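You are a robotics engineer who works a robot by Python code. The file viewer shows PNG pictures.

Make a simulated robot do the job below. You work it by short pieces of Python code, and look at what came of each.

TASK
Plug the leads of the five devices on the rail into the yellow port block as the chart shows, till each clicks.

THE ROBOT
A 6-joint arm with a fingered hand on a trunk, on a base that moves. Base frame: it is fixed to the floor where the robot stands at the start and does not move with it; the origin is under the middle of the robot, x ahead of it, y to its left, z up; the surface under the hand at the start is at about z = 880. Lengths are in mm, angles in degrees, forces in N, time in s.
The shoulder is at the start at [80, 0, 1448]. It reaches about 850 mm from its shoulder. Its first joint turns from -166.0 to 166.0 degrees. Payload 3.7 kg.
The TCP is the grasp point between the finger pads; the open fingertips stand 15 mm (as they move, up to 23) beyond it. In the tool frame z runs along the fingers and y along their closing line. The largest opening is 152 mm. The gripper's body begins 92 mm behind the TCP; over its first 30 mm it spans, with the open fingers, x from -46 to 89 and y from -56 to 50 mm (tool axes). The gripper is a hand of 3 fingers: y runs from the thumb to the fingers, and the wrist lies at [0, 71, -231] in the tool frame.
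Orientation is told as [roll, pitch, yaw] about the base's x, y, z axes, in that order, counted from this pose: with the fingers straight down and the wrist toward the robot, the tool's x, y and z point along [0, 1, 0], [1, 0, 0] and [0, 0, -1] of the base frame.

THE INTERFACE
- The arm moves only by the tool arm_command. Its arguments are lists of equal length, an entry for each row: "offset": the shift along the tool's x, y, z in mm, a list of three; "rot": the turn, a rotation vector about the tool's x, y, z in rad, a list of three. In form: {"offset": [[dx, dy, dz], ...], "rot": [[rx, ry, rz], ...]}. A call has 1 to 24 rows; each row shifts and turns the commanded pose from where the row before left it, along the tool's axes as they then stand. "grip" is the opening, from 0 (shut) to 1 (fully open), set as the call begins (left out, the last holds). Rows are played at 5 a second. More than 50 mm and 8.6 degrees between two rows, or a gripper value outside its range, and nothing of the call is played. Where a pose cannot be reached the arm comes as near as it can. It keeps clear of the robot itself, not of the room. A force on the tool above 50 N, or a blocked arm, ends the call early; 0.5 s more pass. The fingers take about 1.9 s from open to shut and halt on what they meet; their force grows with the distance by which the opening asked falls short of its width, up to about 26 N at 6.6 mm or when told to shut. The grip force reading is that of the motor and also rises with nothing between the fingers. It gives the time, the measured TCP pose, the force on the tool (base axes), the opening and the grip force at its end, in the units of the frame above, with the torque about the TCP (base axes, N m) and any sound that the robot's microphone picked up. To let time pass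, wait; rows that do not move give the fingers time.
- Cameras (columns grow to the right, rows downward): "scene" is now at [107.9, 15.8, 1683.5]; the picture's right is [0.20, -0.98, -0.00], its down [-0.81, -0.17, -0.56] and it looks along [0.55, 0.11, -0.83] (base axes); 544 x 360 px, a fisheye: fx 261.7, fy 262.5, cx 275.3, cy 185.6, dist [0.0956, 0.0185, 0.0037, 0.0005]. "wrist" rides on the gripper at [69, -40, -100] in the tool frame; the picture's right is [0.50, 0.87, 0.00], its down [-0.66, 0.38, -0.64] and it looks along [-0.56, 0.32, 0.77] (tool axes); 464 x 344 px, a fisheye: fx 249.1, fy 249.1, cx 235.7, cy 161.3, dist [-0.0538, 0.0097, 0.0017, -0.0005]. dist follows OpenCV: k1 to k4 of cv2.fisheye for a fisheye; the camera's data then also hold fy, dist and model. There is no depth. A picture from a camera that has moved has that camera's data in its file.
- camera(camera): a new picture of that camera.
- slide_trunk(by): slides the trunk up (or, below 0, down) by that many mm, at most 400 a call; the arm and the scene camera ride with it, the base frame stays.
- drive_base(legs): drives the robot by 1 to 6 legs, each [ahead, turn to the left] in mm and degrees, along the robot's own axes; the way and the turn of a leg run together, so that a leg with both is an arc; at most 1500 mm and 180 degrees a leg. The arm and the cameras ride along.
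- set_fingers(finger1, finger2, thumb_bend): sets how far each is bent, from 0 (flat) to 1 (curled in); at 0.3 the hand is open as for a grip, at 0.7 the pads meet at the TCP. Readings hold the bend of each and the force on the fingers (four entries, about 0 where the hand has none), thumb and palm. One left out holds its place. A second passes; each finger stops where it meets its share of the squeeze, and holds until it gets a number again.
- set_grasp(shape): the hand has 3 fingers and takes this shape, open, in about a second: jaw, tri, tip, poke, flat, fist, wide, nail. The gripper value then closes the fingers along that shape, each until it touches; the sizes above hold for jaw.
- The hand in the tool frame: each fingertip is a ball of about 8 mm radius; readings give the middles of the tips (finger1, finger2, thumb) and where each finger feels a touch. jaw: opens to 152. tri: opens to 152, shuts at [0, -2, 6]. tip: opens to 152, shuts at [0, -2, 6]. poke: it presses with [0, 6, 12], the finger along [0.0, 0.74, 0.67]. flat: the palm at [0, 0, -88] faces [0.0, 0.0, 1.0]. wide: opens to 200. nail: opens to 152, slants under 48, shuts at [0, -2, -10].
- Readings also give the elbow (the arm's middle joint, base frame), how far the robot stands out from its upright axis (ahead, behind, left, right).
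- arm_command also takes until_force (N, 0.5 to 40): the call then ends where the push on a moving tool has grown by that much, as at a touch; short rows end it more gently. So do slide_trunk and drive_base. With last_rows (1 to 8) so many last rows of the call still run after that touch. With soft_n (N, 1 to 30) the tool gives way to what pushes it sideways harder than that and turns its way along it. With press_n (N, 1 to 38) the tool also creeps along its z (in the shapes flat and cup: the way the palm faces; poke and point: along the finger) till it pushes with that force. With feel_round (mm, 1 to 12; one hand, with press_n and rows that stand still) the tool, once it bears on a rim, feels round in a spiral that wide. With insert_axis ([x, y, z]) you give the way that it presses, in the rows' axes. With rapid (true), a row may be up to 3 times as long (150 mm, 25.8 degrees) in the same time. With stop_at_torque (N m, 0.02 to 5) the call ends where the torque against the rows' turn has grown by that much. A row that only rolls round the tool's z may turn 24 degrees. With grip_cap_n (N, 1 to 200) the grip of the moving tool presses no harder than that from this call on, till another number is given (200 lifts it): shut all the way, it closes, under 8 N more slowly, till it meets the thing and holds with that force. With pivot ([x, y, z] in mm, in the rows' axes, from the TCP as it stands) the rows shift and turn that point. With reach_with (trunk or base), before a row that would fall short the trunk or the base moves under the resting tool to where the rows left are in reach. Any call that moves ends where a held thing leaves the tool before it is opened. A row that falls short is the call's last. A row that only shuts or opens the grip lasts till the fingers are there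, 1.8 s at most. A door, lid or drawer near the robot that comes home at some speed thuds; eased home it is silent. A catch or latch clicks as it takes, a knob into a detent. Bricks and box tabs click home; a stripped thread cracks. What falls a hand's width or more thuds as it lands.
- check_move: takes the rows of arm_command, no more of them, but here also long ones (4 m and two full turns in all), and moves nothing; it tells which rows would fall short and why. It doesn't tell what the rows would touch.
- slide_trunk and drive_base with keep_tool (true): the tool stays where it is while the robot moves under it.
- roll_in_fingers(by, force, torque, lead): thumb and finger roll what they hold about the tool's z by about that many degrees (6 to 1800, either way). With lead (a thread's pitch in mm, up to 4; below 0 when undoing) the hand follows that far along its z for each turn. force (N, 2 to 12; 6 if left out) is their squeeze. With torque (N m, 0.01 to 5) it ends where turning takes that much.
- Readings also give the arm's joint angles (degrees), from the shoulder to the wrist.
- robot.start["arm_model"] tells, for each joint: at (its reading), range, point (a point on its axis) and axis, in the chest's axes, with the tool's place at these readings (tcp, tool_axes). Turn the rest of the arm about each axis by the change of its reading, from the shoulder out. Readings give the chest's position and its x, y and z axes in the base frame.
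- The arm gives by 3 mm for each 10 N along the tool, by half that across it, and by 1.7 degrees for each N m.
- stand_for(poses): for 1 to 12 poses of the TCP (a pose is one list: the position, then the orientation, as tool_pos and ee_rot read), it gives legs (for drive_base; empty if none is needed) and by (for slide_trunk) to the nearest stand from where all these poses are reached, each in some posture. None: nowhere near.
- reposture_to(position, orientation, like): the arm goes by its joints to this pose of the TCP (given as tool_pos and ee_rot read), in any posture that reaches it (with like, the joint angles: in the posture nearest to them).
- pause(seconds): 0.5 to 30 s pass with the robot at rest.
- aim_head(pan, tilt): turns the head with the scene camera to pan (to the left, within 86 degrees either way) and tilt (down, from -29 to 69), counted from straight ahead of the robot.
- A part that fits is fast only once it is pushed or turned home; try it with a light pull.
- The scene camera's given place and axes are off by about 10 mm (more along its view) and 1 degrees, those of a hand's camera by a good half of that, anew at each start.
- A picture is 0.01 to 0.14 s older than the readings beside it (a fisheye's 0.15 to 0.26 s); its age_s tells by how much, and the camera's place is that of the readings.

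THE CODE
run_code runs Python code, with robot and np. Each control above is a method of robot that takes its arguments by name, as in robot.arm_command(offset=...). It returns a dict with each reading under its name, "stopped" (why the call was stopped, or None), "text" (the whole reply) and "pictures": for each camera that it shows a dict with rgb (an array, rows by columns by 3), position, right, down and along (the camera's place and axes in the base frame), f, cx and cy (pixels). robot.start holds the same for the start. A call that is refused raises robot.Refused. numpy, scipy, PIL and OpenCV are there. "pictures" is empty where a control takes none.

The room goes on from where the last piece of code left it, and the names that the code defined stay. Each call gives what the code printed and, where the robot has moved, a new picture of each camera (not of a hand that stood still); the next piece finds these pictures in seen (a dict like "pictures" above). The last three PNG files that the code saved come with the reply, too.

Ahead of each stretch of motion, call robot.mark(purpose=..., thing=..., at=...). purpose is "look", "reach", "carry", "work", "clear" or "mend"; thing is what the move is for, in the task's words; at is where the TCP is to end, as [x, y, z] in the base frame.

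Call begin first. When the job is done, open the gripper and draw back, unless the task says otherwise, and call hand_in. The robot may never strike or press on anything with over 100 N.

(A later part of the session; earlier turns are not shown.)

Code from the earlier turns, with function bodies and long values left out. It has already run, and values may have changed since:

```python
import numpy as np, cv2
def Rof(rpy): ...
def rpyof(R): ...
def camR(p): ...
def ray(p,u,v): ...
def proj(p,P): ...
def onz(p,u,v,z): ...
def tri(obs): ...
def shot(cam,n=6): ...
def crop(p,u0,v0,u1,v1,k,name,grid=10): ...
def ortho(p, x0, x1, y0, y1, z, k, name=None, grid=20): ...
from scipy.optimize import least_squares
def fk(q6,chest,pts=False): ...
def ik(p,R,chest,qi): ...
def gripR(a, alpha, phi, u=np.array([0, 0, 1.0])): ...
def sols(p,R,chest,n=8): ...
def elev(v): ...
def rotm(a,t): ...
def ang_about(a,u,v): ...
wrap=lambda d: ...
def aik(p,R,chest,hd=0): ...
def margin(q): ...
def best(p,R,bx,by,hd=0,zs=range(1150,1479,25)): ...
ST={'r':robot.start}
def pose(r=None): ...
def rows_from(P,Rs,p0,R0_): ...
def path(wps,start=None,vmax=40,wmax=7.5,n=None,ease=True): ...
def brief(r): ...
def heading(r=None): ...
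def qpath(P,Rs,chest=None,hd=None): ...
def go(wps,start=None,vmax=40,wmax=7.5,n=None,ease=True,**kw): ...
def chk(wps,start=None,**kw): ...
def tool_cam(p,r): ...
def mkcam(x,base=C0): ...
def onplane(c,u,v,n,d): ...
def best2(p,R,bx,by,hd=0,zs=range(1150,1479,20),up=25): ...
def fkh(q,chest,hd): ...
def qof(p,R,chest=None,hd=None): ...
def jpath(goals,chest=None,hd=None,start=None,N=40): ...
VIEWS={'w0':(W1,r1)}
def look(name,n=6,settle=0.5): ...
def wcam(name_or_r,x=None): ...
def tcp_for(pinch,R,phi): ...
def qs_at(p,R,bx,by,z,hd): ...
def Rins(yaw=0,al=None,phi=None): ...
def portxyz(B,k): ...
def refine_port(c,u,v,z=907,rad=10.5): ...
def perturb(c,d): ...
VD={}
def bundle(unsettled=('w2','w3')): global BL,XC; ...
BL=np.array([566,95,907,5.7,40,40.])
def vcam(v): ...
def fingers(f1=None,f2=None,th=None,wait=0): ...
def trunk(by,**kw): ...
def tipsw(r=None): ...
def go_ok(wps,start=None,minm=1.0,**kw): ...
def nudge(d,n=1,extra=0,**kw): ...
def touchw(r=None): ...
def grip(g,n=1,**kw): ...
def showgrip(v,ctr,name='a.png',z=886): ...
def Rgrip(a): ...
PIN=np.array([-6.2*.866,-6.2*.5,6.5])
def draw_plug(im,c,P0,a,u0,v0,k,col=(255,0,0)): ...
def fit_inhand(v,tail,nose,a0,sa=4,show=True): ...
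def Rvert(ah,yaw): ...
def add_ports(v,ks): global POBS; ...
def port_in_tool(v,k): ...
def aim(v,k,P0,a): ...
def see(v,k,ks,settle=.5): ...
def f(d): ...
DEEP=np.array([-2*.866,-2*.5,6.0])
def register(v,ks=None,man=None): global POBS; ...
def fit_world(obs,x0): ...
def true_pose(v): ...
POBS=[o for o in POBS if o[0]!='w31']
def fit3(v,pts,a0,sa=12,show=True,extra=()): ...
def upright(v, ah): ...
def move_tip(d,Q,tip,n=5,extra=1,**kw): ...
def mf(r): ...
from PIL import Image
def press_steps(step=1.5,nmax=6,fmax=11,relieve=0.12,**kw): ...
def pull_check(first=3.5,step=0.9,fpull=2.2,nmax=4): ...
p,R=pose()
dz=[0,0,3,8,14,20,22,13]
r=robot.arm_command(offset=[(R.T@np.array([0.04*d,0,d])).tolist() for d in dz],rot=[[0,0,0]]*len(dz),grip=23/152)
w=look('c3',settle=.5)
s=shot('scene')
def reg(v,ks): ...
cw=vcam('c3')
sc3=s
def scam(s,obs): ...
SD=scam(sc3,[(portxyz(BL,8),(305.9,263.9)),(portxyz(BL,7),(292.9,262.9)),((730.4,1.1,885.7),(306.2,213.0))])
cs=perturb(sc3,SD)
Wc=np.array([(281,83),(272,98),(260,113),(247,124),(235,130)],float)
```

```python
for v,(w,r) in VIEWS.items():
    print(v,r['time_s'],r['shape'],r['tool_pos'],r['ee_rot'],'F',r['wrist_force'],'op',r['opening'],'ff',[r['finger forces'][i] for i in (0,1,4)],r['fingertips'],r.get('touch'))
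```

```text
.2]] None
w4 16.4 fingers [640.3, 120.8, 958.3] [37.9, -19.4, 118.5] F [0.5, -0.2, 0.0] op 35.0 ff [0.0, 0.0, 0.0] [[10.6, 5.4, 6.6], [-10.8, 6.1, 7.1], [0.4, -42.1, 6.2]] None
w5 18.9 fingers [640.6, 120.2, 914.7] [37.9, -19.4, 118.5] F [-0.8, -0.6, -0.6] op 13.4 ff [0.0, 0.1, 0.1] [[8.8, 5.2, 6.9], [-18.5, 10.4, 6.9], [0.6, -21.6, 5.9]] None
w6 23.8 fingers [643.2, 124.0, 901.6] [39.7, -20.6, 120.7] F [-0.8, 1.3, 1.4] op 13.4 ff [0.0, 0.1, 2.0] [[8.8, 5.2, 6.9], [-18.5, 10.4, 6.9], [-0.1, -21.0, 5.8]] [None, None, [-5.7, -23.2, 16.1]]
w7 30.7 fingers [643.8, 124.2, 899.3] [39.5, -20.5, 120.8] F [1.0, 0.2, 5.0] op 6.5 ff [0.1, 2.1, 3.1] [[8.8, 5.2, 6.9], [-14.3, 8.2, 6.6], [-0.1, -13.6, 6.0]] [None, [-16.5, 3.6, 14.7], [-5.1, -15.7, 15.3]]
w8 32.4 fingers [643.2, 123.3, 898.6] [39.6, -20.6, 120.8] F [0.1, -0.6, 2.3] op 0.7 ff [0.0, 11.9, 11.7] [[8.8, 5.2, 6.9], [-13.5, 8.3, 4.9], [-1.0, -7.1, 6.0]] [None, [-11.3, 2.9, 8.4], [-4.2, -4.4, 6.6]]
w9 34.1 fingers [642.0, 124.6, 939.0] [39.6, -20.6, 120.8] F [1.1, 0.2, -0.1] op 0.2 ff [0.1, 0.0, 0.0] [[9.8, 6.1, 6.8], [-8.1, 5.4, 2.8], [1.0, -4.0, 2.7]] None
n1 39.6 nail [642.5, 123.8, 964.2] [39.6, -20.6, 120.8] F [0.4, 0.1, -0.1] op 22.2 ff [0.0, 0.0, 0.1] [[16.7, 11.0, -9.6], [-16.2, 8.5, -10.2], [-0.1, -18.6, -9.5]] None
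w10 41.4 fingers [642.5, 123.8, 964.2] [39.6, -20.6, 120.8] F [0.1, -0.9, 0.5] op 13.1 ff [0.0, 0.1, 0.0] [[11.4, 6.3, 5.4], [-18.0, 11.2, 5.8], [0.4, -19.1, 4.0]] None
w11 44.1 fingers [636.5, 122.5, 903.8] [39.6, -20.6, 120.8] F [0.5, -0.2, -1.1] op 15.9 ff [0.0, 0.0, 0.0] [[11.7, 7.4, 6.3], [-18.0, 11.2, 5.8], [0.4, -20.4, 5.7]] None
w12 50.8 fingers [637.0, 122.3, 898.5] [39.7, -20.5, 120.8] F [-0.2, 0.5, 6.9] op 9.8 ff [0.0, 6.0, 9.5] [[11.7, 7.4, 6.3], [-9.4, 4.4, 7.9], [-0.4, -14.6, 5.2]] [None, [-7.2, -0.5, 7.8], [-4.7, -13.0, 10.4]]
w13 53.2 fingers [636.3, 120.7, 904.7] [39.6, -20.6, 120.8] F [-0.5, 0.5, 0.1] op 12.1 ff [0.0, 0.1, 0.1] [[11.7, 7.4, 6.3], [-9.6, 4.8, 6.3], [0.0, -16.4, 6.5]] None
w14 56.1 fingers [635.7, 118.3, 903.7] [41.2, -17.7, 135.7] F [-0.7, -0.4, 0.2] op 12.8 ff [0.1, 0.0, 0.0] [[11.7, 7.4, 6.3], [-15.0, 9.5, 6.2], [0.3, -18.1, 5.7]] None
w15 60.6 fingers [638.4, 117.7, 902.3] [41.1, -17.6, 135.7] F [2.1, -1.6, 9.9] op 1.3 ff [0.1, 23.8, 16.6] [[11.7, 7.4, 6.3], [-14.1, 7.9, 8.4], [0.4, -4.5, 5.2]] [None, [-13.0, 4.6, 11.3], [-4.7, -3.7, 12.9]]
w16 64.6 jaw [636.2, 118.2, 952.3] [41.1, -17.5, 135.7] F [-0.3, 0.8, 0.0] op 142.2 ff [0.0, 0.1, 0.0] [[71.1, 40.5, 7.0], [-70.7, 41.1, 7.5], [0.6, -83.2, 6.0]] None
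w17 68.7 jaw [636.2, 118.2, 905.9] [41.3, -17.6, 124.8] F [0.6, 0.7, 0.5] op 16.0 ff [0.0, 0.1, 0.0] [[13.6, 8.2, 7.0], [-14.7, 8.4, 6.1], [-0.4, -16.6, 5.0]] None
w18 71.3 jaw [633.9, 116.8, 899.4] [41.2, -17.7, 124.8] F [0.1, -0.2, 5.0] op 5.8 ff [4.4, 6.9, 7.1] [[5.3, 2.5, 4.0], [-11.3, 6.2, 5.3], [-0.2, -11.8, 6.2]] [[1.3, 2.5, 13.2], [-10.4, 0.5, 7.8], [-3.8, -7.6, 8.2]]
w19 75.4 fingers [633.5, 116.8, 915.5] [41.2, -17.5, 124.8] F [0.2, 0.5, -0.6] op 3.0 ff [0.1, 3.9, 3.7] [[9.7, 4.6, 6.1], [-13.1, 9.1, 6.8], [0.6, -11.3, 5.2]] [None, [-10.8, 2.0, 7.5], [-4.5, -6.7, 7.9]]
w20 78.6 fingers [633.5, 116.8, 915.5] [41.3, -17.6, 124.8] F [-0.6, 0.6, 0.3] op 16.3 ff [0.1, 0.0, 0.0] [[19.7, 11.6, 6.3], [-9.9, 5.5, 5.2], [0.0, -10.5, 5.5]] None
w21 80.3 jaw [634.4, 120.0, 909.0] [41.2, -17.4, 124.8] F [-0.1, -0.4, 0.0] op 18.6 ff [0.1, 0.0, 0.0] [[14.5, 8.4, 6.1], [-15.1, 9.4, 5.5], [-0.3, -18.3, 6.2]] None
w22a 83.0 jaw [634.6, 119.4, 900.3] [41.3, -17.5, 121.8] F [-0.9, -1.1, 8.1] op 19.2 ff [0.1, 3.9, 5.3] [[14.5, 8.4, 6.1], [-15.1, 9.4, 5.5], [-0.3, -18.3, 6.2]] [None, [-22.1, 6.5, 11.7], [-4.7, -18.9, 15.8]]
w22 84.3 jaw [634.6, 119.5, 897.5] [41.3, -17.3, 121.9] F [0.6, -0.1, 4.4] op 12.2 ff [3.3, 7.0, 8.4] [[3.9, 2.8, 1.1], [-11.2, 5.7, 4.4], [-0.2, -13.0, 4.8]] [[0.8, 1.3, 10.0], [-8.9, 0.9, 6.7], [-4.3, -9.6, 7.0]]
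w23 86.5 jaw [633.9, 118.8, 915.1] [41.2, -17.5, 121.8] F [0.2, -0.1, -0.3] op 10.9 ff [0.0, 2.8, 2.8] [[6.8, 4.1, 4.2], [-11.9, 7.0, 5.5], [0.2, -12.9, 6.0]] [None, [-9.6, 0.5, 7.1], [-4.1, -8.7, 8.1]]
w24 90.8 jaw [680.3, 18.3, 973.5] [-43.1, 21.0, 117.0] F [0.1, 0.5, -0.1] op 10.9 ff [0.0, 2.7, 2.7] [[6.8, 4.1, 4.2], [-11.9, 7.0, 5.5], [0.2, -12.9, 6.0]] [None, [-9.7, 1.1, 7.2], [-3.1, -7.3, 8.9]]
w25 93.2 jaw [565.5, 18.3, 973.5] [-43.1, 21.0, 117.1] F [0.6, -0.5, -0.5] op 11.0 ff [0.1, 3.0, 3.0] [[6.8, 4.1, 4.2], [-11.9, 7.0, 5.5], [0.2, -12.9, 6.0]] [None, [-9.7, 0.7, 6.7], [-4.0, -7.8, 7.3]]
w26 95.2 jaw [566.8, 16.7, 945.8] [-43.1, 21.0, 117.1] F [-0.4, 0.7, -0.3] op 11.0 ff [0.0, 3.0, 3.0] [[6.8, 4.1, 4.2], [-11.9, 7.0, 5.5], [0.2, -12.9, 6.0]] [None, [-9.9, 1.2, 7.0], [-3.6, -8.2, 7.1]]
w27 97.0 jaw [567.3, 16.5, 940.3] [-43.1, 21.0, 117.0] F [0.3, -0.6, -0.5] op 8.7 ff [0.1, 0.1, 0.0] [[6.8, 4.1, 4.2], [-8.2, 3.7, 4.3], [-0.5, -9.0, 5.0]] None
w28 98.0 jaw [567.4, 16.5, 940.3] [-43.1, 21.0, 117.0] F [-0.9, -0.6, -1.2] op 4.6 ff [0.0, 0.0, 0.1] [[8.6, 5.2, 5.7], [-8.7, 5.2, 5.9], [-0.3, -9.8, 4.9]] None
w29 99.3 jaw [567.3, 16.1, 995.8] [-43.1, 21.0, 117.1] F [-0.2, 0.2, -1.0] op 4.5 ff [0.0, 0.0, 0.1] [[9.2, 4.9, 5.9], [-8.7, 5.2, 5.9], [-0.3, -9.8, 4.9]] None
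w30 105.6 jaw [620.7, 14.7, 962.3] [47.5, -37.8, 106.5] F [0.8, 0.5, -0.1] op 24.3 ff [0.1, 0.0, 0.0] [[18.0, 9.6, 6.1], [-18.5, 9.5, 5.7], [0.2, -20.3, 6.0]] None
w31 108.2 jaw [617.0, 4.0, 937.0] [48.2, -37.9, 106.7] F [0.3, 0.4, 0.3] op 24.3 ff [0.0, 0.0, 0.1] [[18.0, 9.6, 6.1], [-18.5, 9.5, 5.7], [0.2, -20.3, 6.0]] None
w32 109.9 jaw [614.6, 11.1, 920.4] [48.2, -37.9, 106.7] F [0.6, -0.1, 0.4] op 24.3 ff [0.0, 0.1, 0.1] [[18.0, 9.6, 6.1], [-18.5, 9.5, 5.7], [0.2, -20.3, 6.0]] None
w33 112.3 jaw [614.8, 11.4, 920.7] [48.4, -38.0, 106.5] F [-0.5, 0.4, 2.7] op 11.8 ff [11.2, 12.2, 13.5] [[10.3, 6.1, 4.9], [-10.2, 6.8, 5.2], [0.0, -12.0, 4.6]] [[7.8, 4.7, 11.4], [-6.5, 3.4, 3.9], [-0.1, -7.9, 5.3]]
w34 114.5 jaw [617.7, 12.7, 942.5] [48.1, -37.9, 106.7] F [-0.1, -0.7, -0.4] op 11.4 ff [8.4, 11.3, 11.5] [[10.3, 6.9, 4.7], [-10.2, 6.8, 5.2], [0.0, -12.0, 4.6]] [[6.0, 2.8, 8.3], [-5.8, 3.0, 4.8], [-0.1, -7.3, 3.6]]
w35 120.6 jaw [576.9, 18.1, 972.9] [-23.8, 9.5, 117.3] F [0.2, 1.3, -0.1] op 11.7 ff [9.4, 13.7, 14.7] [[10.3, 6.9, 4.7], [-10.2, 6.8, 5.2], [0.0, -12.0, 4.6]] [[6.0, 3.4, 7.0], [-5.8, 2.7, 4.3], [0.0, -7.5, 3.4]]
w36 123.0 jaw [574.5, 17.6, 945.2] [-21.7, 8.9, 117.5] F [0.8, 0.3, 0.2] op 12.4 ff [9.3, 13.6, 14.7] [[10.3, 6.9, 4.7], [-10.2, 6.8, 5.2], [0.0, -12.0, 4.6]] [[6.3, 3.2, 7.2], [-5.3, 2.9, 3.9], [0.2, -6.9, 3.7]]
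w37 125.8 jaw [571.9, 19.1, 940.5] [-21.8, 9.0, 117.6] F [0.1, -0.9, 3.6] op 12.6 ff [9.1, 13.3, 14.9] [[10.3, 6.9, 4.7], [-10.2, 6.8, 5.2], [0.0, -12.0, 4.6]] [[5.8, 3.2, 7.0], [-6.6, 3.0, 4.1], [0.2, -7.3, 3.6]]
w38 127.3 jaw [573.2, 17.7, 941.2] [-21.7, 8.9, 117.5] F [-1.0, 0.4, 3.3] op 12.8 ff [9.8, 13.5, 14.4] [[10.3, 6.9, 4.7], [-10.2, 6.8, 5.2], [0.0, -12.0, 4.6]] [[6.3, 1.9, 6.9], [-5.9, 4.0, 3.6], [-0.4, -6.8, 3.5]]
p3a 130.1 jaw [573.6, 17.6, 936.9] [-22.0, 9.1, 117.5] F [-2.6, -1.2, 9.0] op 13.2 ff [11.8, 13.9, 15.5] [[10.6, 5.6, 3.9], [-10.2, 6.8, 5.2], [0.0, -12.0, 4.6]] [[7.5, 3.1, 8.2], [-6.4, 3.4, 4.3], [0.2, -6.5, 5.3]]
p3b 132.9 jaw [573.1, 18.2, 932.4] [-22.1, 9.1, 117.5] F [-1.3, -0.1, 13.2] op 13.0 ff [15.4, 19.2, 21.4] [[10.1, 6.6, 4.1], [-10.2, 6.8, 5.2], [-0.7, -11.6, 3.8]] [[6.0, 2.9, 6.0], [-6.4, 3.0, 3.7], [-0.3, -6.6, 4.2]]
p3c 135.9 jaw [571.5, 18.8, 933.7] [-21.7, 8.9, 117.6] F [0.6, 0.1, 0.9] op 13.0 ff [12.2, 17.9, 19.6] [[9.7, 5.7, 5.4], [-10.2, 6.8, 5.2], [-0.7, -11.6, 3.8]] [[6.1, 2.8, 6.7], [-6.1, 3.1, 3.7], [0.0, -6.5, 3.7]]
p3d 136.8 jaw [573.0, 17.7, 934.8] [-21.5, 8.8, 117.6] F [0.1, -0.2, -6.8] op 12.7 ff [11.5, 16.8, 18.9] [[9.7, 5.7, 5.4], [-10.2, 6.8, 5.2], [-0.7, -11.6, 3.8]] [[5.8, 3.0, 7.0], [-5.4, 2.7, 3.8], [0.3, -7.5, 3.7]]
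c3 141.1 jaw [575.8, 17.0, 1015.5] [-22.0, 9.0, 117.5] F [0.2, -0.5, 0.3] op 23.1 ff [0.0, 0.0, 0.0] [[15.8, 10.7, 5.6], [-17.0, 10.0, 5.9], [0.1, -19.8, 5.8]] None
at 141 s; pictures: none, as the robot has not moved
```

```python
R32=pose(VIEWS['w32'][1])[1]; al=np.radians(52); print('old axis',R32@np.array([np.cos(al)*.866,np.cos(al)*.5,np.sin(al)]))
ims=[ortho(vcam(v),570,630,-75,-15,910.2,10,None,5) for v in ('p3a','w35')]
Image.fromarray(np.hstack(ims)).save('a.png')
ims=[crop(VIEWS[v][0],190,80,310,200,5,None,10) for v in ('w30','w31','w32')]
Image.fromarray(np.hstack(ims)).save('b.png')
C=np.array([607,-52,916.])
for az in (141,150,160,170,186):
    a=np.array([np.cos(np.radians(az)),np.sin(np.radians(az)),0]); R1=Rgrip(a); R2=gripR(a,52,30)
    t1=C-a*4+[0,0,3.5]-R1@PIN; t2=C-a*4-R2@DEEP
    print(az,np.round(rpyof(R1)))
    for bx,by,z in ((262,0,1410),(262,0,1450),(262,0,1476),(220,0,1420),(220,0,1450),(190,0,1410),(190,0,1450)):
        print('   ',(bx,by,z),qs_at(t1,R1,bx,by,z,0),qs_at(t2,R2,bx,by,z,0))
```

```text
old axis [-1.    0.04  0.09]
141 [ 41. -18.  73.]
    (262, 0, 1410) (array([  11.,   22.,   77.,  -31., -131., -119.]), -16) (array([  14.,   27.,   64.,  -25., -128., -120.]), -13)
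    (262, 0, 1450) (array([  11.,   23.,   68.,  -28., -123., -114.]), -8) (array([  14.,   29.,   52.,  -22., -119., -115.]), -4)
    (262, 0, 1476) (array([  11.,   24.,   60.,  -26., -118., -110.]), -3) (array([  14.,   32.,   41.,  -21., -111., -112.]), 4)
    (220, 0, 1420) (array([  10.,   31.,   60.,  -27., -124., -113.]), -9) (array([  13.,   38.,   42.,  -21., -118., -114.]), -3)
    (220, 0, 1450) (array([  10.,   32.,   51.,  -25., -118., -109.]), -3) (array([  13.,   45.,   21.,  -19., -105., -108.]), 10)
    (190, 0, 1410) (array([  10.,   38.,   50.,  -26., -121., -111.]), -6) None
    (190, 0, 1450) (array([  10.,   42.,   32.,  -23., -109., -105.]), 6) None
150 [ 41. -18.  82.]
    (262, 0, 1410) (array([   8.,   22.,   77.,  -34., -128., -126.]), -13) (array([  11.,   27.,   64.,  -29., -125., -126.]), -10)
    (262, 0, 1450) (array([   8.,   23.,   68.,  -31., -121., -120.]), -6) (array([  11.,   29.,   52.,  -26., -116., -121.]), -1)
    (262, 0, 1476) (array([   8.,   24.,   61.,  -29., -115., -116.]), 0) (array([  11.,   32.,   40.,  -24., -109., -117.]), 6)
    (220, 0, 1420) (array([   7.,   31.,   61.,  -31., -122., -120.]), -7) (array([  10.,   38.,   41.,  -25., -115., -119.]), 0)
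    (220, 0, 1450) (array([   7.,   32.,   52.,  -29., -115., -115.]), 0) None
    (190, 0, 1410) (array([   7.,   38.,   50.,  -29., -119., -117.]), -4) None
    (190, 0, 1450) (array([   7.,   42.,   33.,  -27., -107., -110.]), 8) None
160 [ 41. -18.  92.]
    (262, 0, 1410) (array([   4.,   21.,   78.,  -37., -125., -132.]), -10) (array([   7.,   27.,   65.,  -32., -123., -133.]), -8)
    (262, 0, 1450) (array([   4.,   22.,   69.,  -34., -118., -126.]), -3) (array([   7.,   28.,   53.,  -29., -114., -127.]), 1)
    (262, 0, 1476) (array([   4.,   23.,   62.,  -32., -112., -122.]), 3) (array([   7.,   31.,   41.,  -28., -107., -123.]), 8)
    (220, 0, 1420) (array([   4.,   30.,   62.,  -34., -119., -126.]), -4) (array([   6.,   38.,   42.,  -29., -113., -126.]), 2)
    (220, 0, 1450) (array([   4.,   31.,   53.,  -32., -112., -122.]), 3) (array([   6.,   45.,   21.,  -27., -100., -119.]), 15)
    (190, 0, 1410) (array([   4.,   37.,   52.,  -33., -116., -124.]), -1) None
    (190, 0, 1450) (array([   4.,   40.,   36.,  -30., -105., -117.]), 10) None
170 [ 41. -18. 102.]
    (262, 0, 1410) (array([   1.,   20.,   80.,  -39., -122., -139.]), -7) (array([   3.,   25.,   67.,  -35., -120., -139.]), -5)
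    (262, 0, 1450) (array([   1.,   20.,   71.,  -36., -115., -133.]), 0) (array([   3.,   27.,   55.,  -33., -112., -133.]), 3)
    (262, 0, 1476) (array([   1.,   21.,   64.,  -35., -110., -129.]), 5) (array([   3.,   30.,   44.,  -31., -105., -128.]), 10)
    (220, 0, 1420) (array([   1.,   28.,   65.,  -37., -116., -133.]), -1) (array([   2.,   36.,   45.,  -32., -111., -132.]), 4)
    (220, 0, 1450) (array([   1.,   29.,   56.,  -35., -110., -129.]), 5) (array([   2.,   41.,   29.,  -31., -101., -126.]), 14)
    (190, 0, 1410) (array([   1.,   35.,   55.,  -36., -113., -131.]), 2) (array([   2.,   47.,   25.,  -31., -104., -127.]), 11)
    (190, 0, 1450) (array([   1.,   38.,   41.,  -34., -104., -124.]), 11) None
186 [ 41. -18. 118.]
    (262, 0, 1410) (array([  -5.,   17.,   85.,  -42., -116., -149.]), -1) (array([  -4.,   22.,   72.,  -39., -116., -149.]), -1)
    (262, 0, 1450) (array([  -5.,   17.,   77.,  -40., -110., -143.]), 5) (array([  -4.,   24.,   61.,  -37., -108., -143.]), 7)
    (262, 0, 1476) (array([  -5.,   18.,   70.,  -39., -105., -139.]), 10) (array([  -4.,   25.,   52.,  -36., -102., -138.]), 13)
    (220, 0, 1420) (array([  -4.,   25.,   71.,  -40., -111., -144.]), 4) (array([  -3.,   32.,   53.,  -37., -108., -143.]), 7)
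    (220, 0, 1450) (array([  -4.,   25.,   63.,  -39., -105., -140.]), 10) (array([  -3.,   35.,   41.,  -36., -101., -138.]), 14)
    (190, 0, 1410) (array([  -4.,   31.,   62.,  -40., -109., -143.]), 6) (array([  -3.,   40.,   40.,  -37., -104., -140.]), 11)
    (190, 0, 1450) (array([  -4.,   33.,   51.,  -38., -101., -136.]), 14) None
at 141 s; pictures: a.png, b.png
```

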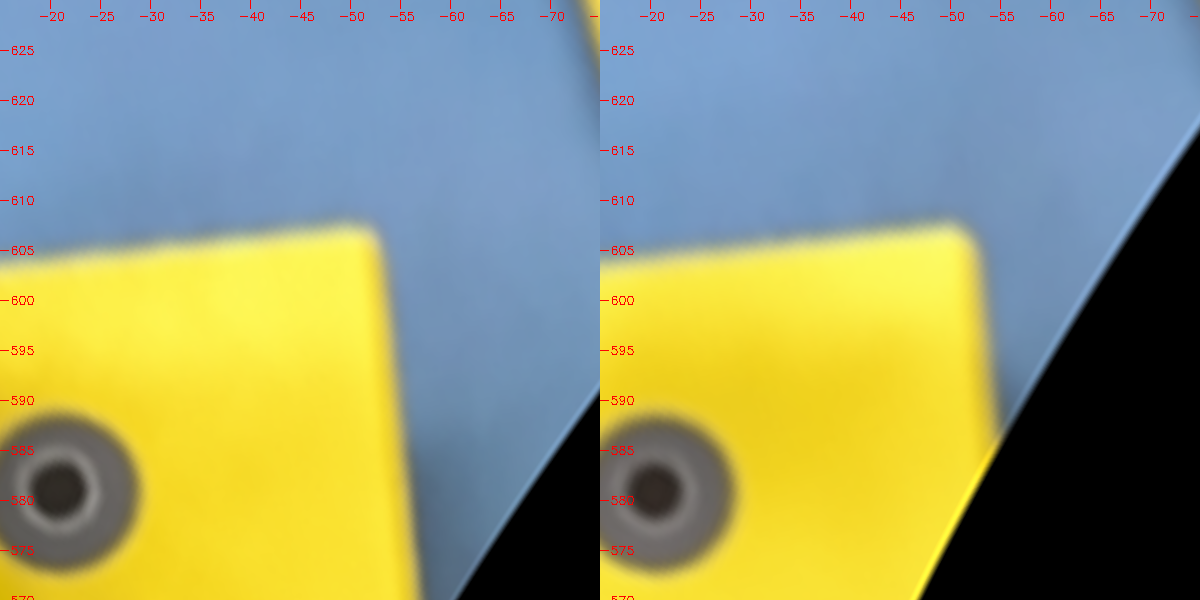

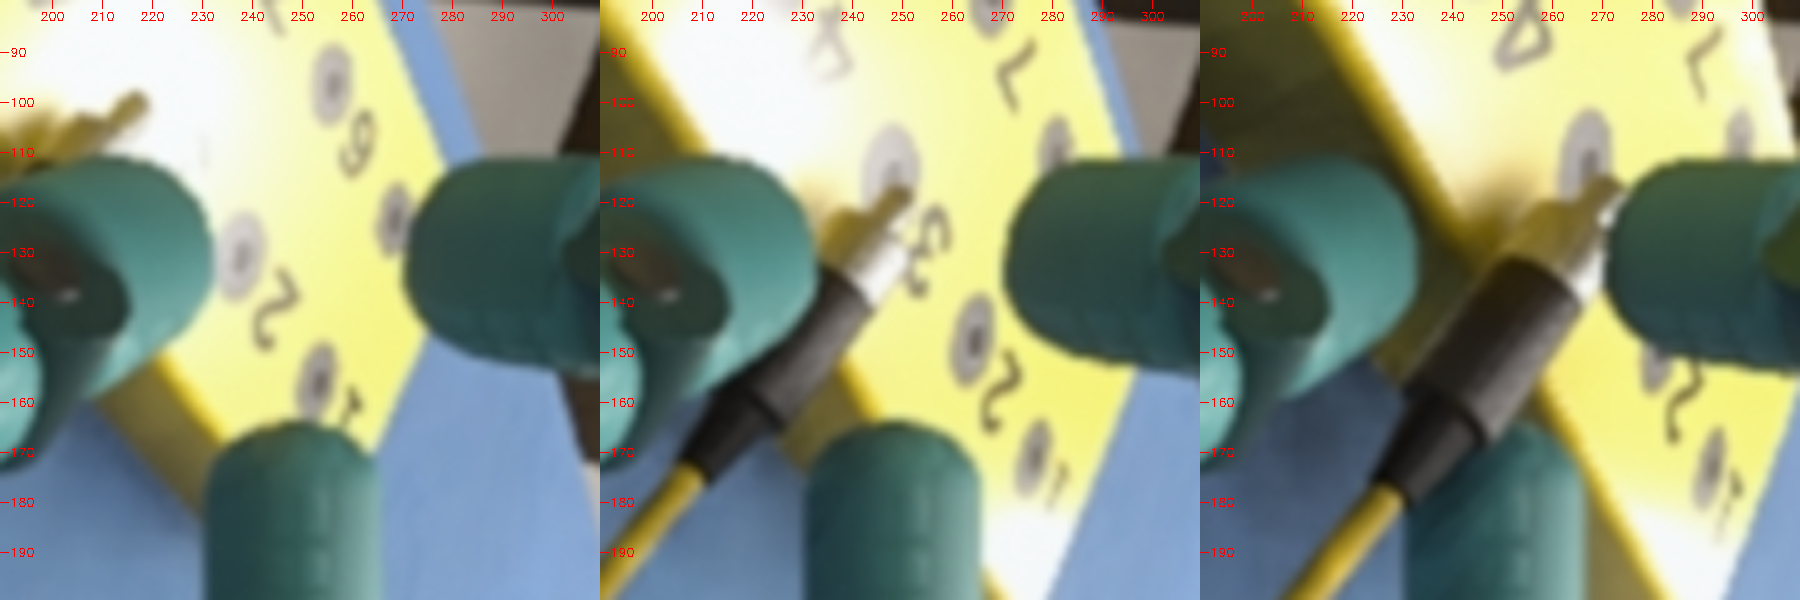

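```python
CORN=np.array([608.0,-52.2,910.2])
def sim(wps,start,chest,hd=0,**kw):
    P,Rs,_,_=path(wps,start,**kw); out=[]
    for p,R in zip(P,Rs):
        q=qof(p,R,chest,hd); out.append((np.round(p),None if q is None else np.round(q),None if q is None else round(margin(q))))
    for o in out: print('  ',*o)
ab=np.array([730.4-693.4,1.1+5.8,0]); ab=-ab/np.linalg.norm(ab); print(ab)
pb=np.array([693.4,-5.8,889.5])-21.5*ab; Rb=Rgrip(ab); tb=pb-Rb@PIN; print(pb,tb)
p,R=pose(); bx=280; pA=p+[bx-163,0,0]
B=tb+[38,-6,85]
sim([(B,Rb)],(pA,R),[bx,0,1454])
sim([(tb+[18,2,22],Rb),(tb+[4,1,10],Rb),(tb,Rb)],(B-[0,0,32],Rb),[bx,0,1422],vmax=15)
```

```text
[-0.98 -0.18 -0.  ]
[714.54  -1.86 889.5 ] [714.5   -1.39 898.47]
   [ 695.   16. 1014.] [ -17.   -8.  130.  -43.  -90. -107.] 17
   [ 699.   14. 1012.] [ -16.   -4.  127.  -41.  -93. -113.] 20
   [ 705.   12. 1009.] [ -14.    1.  123.  -40.  -98. -119.] 17
   [ 711.   10. 1006.] [ -13.    6.  117.  -39. -102. -124.] 13
   [ 717.    7. 1003.] [ -12.   11.  111.  -39. -105. -128.] 10
   [723.   5. 999.] [ -11.   15.  104.  -39. -107. -132.] 8
   [729.   2. 996.] [ -11.   20.   95.  -39. -108. -135.] 7
   [734.   0. 993.] [ -10.   25.   86.  -39. -109. -137.] 6
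   [740.  -2. 990.] [ -10.   30.   74.  -39. -108. -138.] 7
   [746.  -5. 987.] [ -10.   35.   61.  -39. -107. -138.] 8
   [750.  -7. 985.] [ -10.   41.   48.  -38. -104. -137.] 11
   [753.  -7. 983.] [ -10.   44.   40.  -38. -102. -136.] 13
   [751.  -6. 947.] [ -10.   44.   39.  -38. -102. -135.] 13
   [746.  -3. 939.] [ -10.   43.   38.  -37. -101. -134.] 14
   [739.  -0. 928.] [ -11.   42.   39.  -37. -100. -133.] 15
   [731.   1. 919.] [ -11.   40.   40.  -37. -100. -133.] 15
   [720.  -0. 911.] [ -11.   38.   43.  -37. -101. -133.] 14
   [716.  -1. 903.] [ -11.   37.   43.  -37. -100. -132.] 15
   [715.  -1. 898.] [ -11.   37.   42.  -37.  -99. -132.] 16
at 141 s; pictures: none, as the robot has not moved
```

```python
robot.mark(purpose='reach',thing='index eye plug (blue)',at=np.round(tb).tolist())
r=robot.drive_base(legs=[[116,0]]); ST['r']=r; brief(r)
go_ok([(B,Rb)],grip=19/152)
trunk(-32)
w=look('b1',settle=.6); brief(ST['r'])
showgrip('b1',pb[:2])
s=shot('scene'); crop(s,200,150,440,330,4,'b.png',20);
```

```text
t 143.0 stop None pos [690.3, 18.2, 1016.5] rpy [-22.0, 9.0, 117.5] F [-0.3, 0.1, 0.0] T [0.0, 0.02, -0.01]
   q [-17.9, -9.8, 0.0, 130.7, -43.6, -87.9, -104.6] chest [278.6, 0.3, 1454.1] bend [0.64, 0.64, 0.64] ff [0.0, 0.1, 0.0, 0.0, 0.0, 0.0] tips [[15.8, 10.7, 5.6], [-17.0, 10.0, 5.9], [0.1, -19.8, 5.8]]
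t 145.7 stop None pos [753.9, -8.8, 983.2] rpy [41.3, -17.6, 122.9] F [0.7, 0.3, 0.8] T [-0.01, 0.0, -0.04]
   q [-9.3, 45.0, 0.0, 37.8, -38.0, -101.2, -135.7] chest [279.4, 0.2, 1454.6] bend [0.65, 0.65, 0.65] ff [0.0, 0.0, 0.1, 0.1, 0.0, 0.0] tips [[15.1, 9.3, 5.6], [-15.9, 8.7, 6.0], [-0.4, -17.7, 6.9]]
   extra {"joints allow a turn about the tool's z of": [10.0, -40.0]}
t 146.6 stop None pos [753.8, -8.0, 951.1] rpy [41.2, -17.6, 122.9] F [0.8, -0.1, -0.9] T [-0.02, -0.01, 0.02]
   q [-9.3, 44.8, 0.0, 38.0, -38.0, -101.1, -135.6] chest [280.0, -0.6, 1422.7] bend [0.65, 0.65, 0.65] ff [0.0, 0.0, 0.1, 0.0, 0.0, 0.0] tips [[15.1, 9.3, 5.6], [-15.9, 8.7, 6.0], [-0.4, -17.7, 6.9]]
t 147.2 stop None pos [753.9, -8.0, 951.3] rpy [41.0, -17.4, 123.0] F [-0.2, 0.5, 0.8] T [0.02, -0.02, 0.01]
   q [-9.3, 44.9, 0.0, 37.8, -38.0, -101.0, -135.5] chest [279.5, 0.6, 1423.6] bend [0.65, 0.65, 0.65] ff [0.0, 0.1, 0.0, 0.0, 0.0, 0.1] tips [[15.1, 9.3, 5.6], [-15.9, 8.7, 6.0], [-0.4, -17.7, 6.9]]
   extra {'mean force': [0.03, 0.3, 0.29]}
at 147 s; pictures: scene, wrist, a.png, b.png
```

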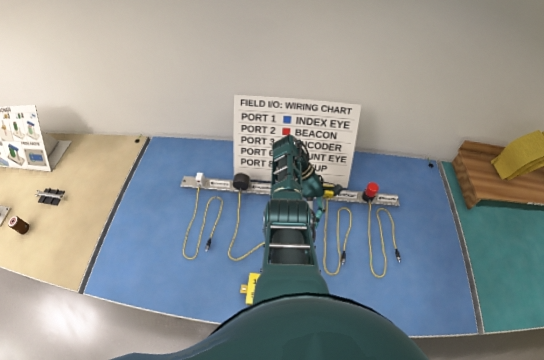

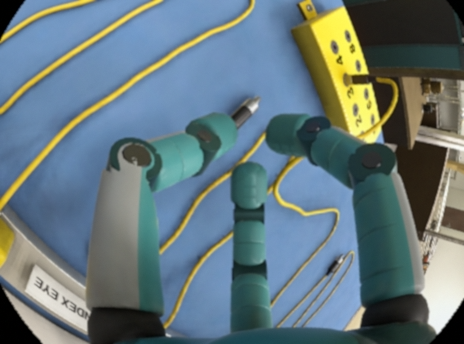

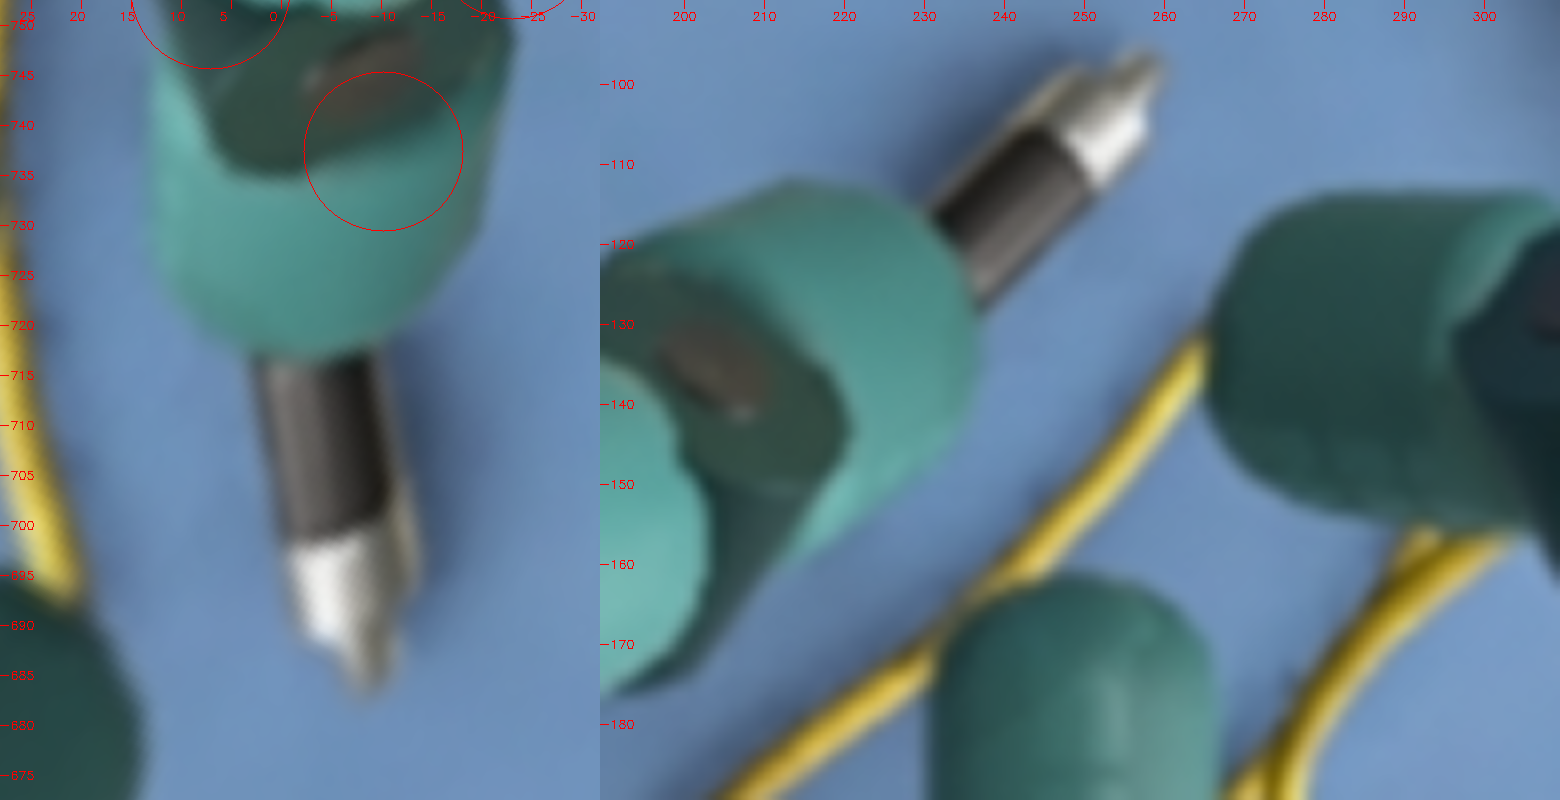

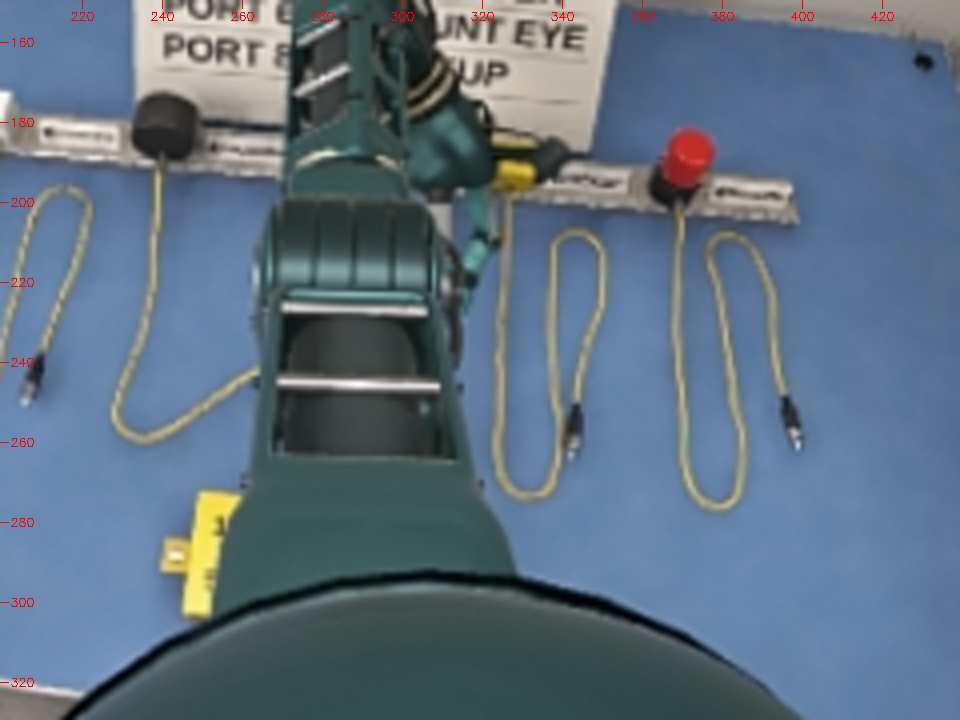

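```python
tb2=tb+[-.5,-1.0,0]
go_ok([(tb2+[19,2,24],Rb),(tb2+[2,0.4,9],Rb)],vmax=18)
w=look('b2',settle=.5); brief(ST['r'])
showgrip('b2',pb[:2],z=885.7); print(tipsw(VIEWS['b2'][1]))
```

```text
t 148.7 stop None pos [714.5, -0.3, 907.2] rpy [40.9, -17.9, 122.5] F [0.5, 0.3, 0.1] T [0.02, -0.03, 0.0]
   q [-10.5, 36.4, 0.0, 44.8, -36.8, -100.8, -133.3] chest [279.3, 0.6, 1423.6] bend [0.65, 0.65, 0.65] ff [0.0, 0.1, 0.0, 0.1, 0.0, 0.0] tips [[15.1, 9.3, 5.6], [-15.9, 8.7, 6.0], [-0.4, -17.7, 6.9]]
   extra {"joints allow a turn about the tool's z of": [20.0, -40.0]}
t 149.2 stop None pos [714.7, -0.3, 907.2] rpy [40.9, -17.9, 122.5] F [-0.1, -0.5, -0.7] T [-0.01, 0.04, -0.01]
   q [-10.5, 36.5, 0.0, 44.8, -36.8, -100.8, -133.2] chest [279.3, 0.6, 1423.6] bend [0.65, 0.65, 0.65] ff [0.0, 0.0, 0.1, 0.0, 0.0, 0.1] tips [[15.1, 9.3, 5.6], [-15.9, 8.7, 6.0], [-0.4, -17.7, 6.9]]
   extra {'mean force': [0.15, -0.12, -0.05]}
[[698.16  -2.4  915.44]
 [714.61  14.9  895.65]
 [719.29 -15.35 896.55]]
at 149 s; pictures: scene, wrist, a.png
```

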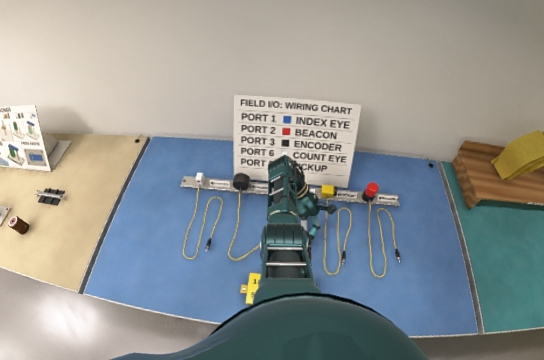

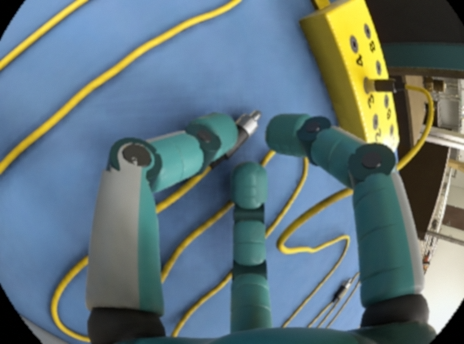

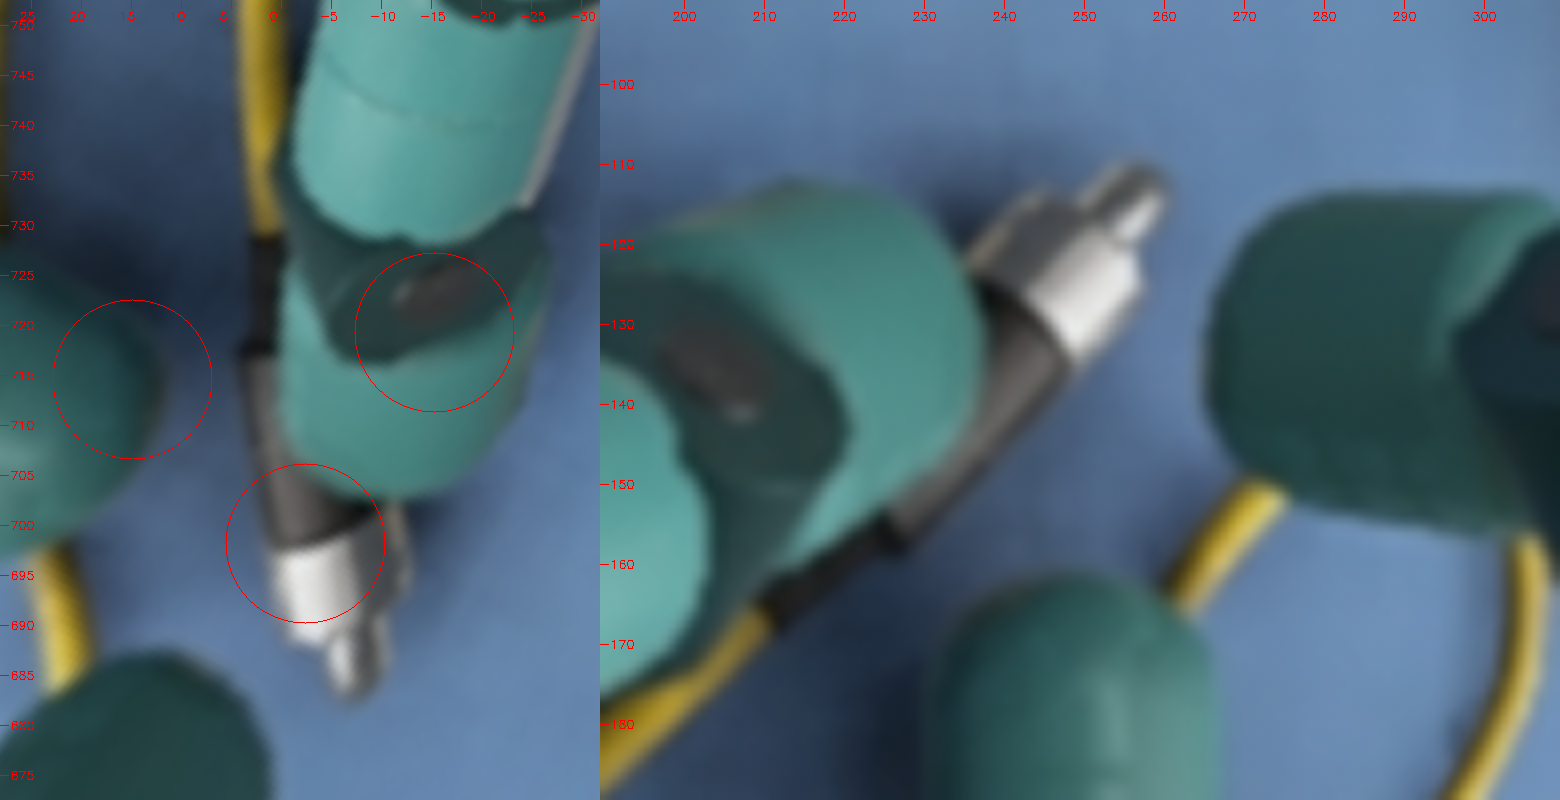

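```python
def fit_lying(v,pts,x0,z=885.7,show=True,box=(190,90,290,190)):
    c=wcam(v)
    un=lambda x:(np.array([x[0],x[1],z]),np.array([np.cos(x[2]),np.sin(x[2]),0]))
    def f(x):
        P0,a=un(x); return np.concatenate([proj(c,P0-s*a)-uv for s,uv in pts])
    s=least_squares(f,[x0[0],x0[1],np.radians(x0[2])]); P0,a=un(s.x)
    T=tipsw(VIEWS[v][1]); m=(T[1]+T[2])/2; n=np.array([-a[1],a[0],0]); l=T[1]-T[2]
    print('nut front',P0,'az',round(np.degrees(s.x[2])%360,1),'res',s.fun,'| ball mid: s',round((P0-m)@a,1),'lateral',round((m-P0)@n,1),'z',round(m[2],1),'skew',round(np.degrees(np.arcsin(l@a/np.linalg.norm(l))),1))
    if show:
        im=crop(VIEWS[v][0],*box,10,None,5); draw_plug(im,c,P0,a,box[0],box[1],10); Image.fromarray(im).save('a.png')
    return P0,a
Pw,aw=fit_lying('b2',[(-6.3,(255.8,115.2)),(37.5,(208.3,164.5))],(692,-6,190))
Image.fromarray(np.hstack([crop(VIEWS[v][0],190,90,290,190,7,None,5) for v in ('w21','w22a')])).save('b.png')
```

```text
nut front [692.54  -6.26 885.7 ] az 189.1 res [ 0.27 -0.17 -0.19  0.16] | ball mid: s 25.1 lateral -2.1 z 896.1 skew -0.3
at 149 s; pictures: a.png, b.png
```

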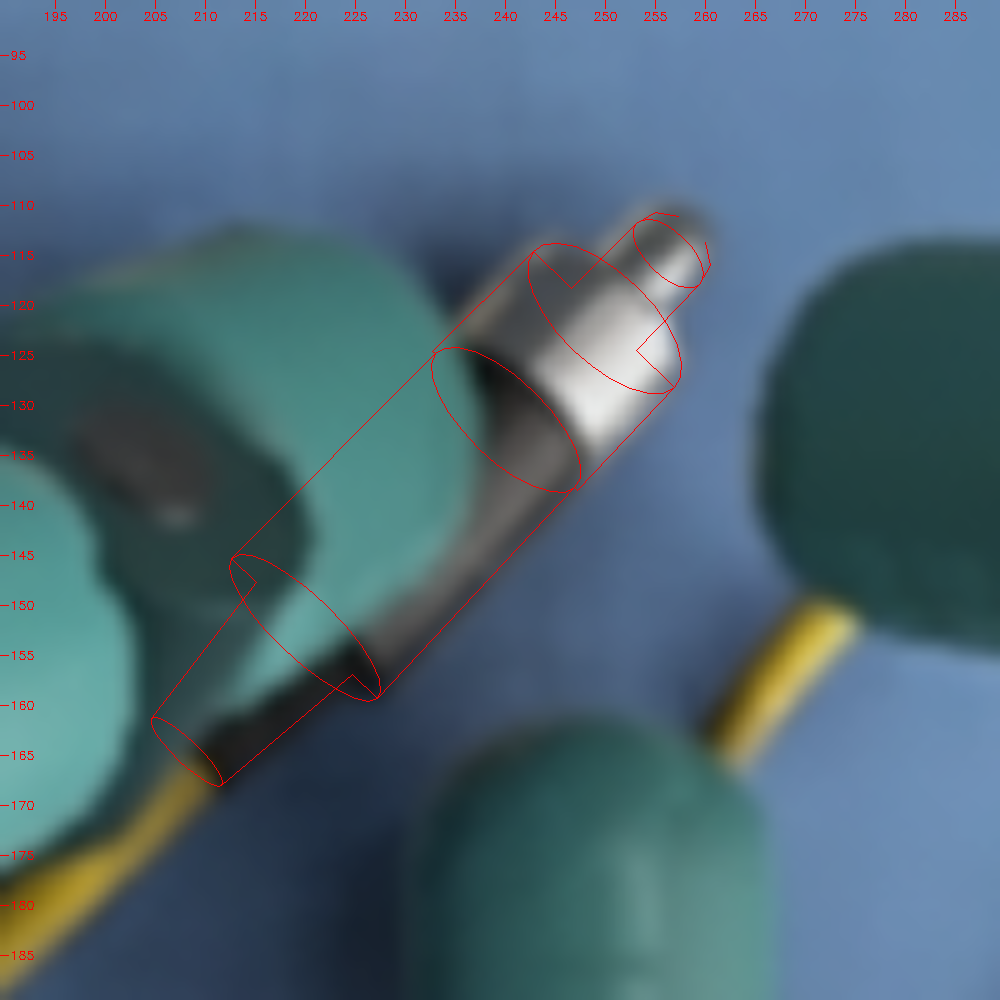

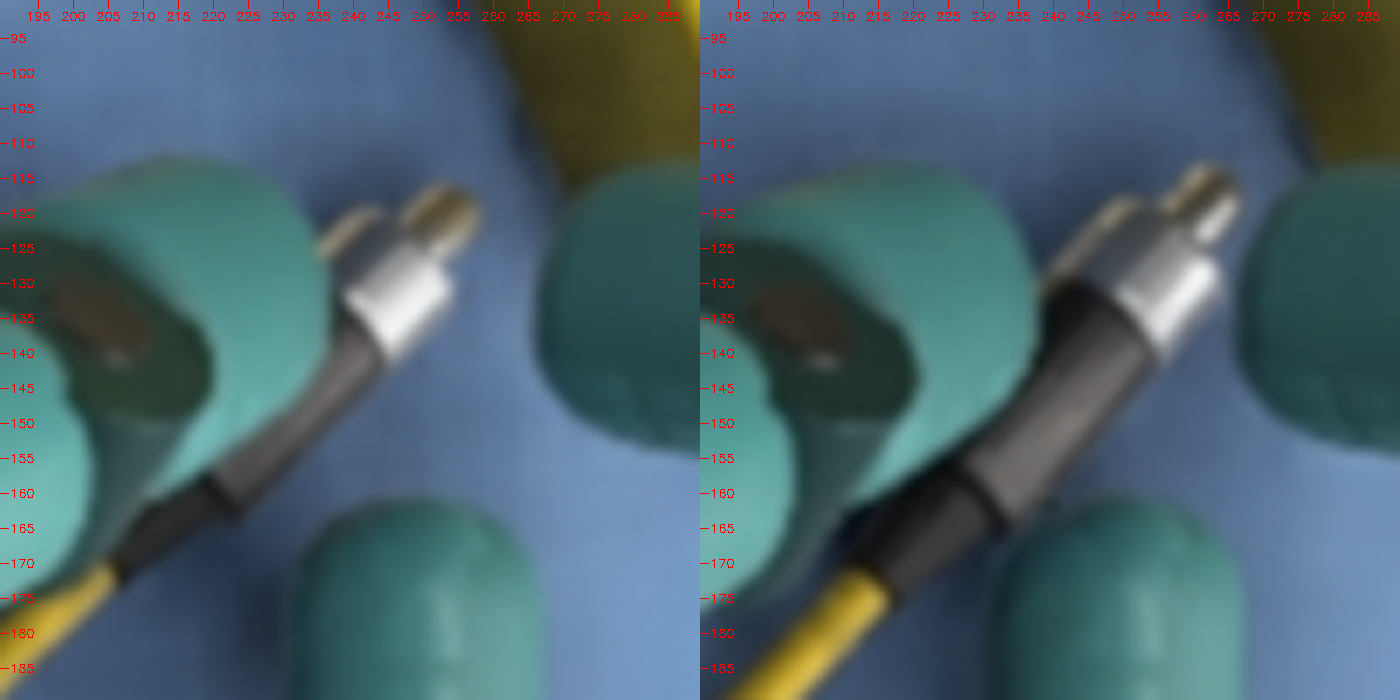

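```python
fit_lying('w22a',[(-6.3,(261.8,118.8)),(37.5,(213.3,173.3))],(612,115,190),show=False)
fit_lying('w21',[(-6.3,(253.3,121)),(37.5,(205,169.5))],(612,115,190),show=False)
def to_pinch(v,P0,a,s_t=22.5,lat=0,z=897.2):
    T=tipsw(VIEWS[v][1]); m=(T[1]+T[2])/2; n=np.array([-a[1],a[0],0]); tgt=P0-s_t*a+lat*n
    d=tgt-m; d[2]=z-pose(VIEWS[v][1])[0][2]; return d
d=to_pinch('b2',Pw,aw); print(d)
p,R=pose()
rows=[d*[.6,.6,.3],d*[.4,.4,.3],d*[0,0,.22],d*[0,0,.18],d*0]
r=robot.arm_command(offset=[(R.T@x).tolist() for x in rows],rot=[[0,0,0]]*5); ST['r']=r; brief(r)
w=look('b3',settle=0)
Image.fromarray(np.hstack([crop(VIEWS[v][0],190,90,290,190,7,None,5) for v in ('b3','w22a')])).save('b.png')
```

```text
nut front [614.71 114.9  885.7 ] az 190.3 res [-0.35  0.22  0.24 -0.21] | ball mid: s 22.7 lateral -0.3 z 889.9 skew -0.1
nut front [614.78 115.84 885.7 ] az 190.2 res [ 0.13 -0.08 -0.09  0.08] | ball mid: s 22.4 lateral -0.1 z 898.6 skew 2.9
[ -2.19  -2.5  -10.  ]
t 150.6 stop None pos [713.8, -3.7, 899.9] rpy [40.9, -17.9, 122.5] F [-0.6, 0.7, 7.1] T [0.04, 0.01, -0.03]
   q [-10.1, 36.9, 0.0, 42.1, -36.7, -98.9, -132.2] chest [278.6, 1.7, 1423.0] bend [0.65, 0.65, 0.65] ff [0.1, 4.6, 0.1, 0.0, 2.9, 0.1] tips [[15.1, 9.3, 5.6], [-14.9, 9.6, 5.8], [0.3, -17.5, 5.9]]
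   extra {'touch': [None, [-20.2, 6.2, 12.7], [-5.6, -19.1, 15.2]], "joints allow a turn about the tool's z of": [10.0, -40.0]}
at 151 s; pictures: scene, wrist, b.png
```

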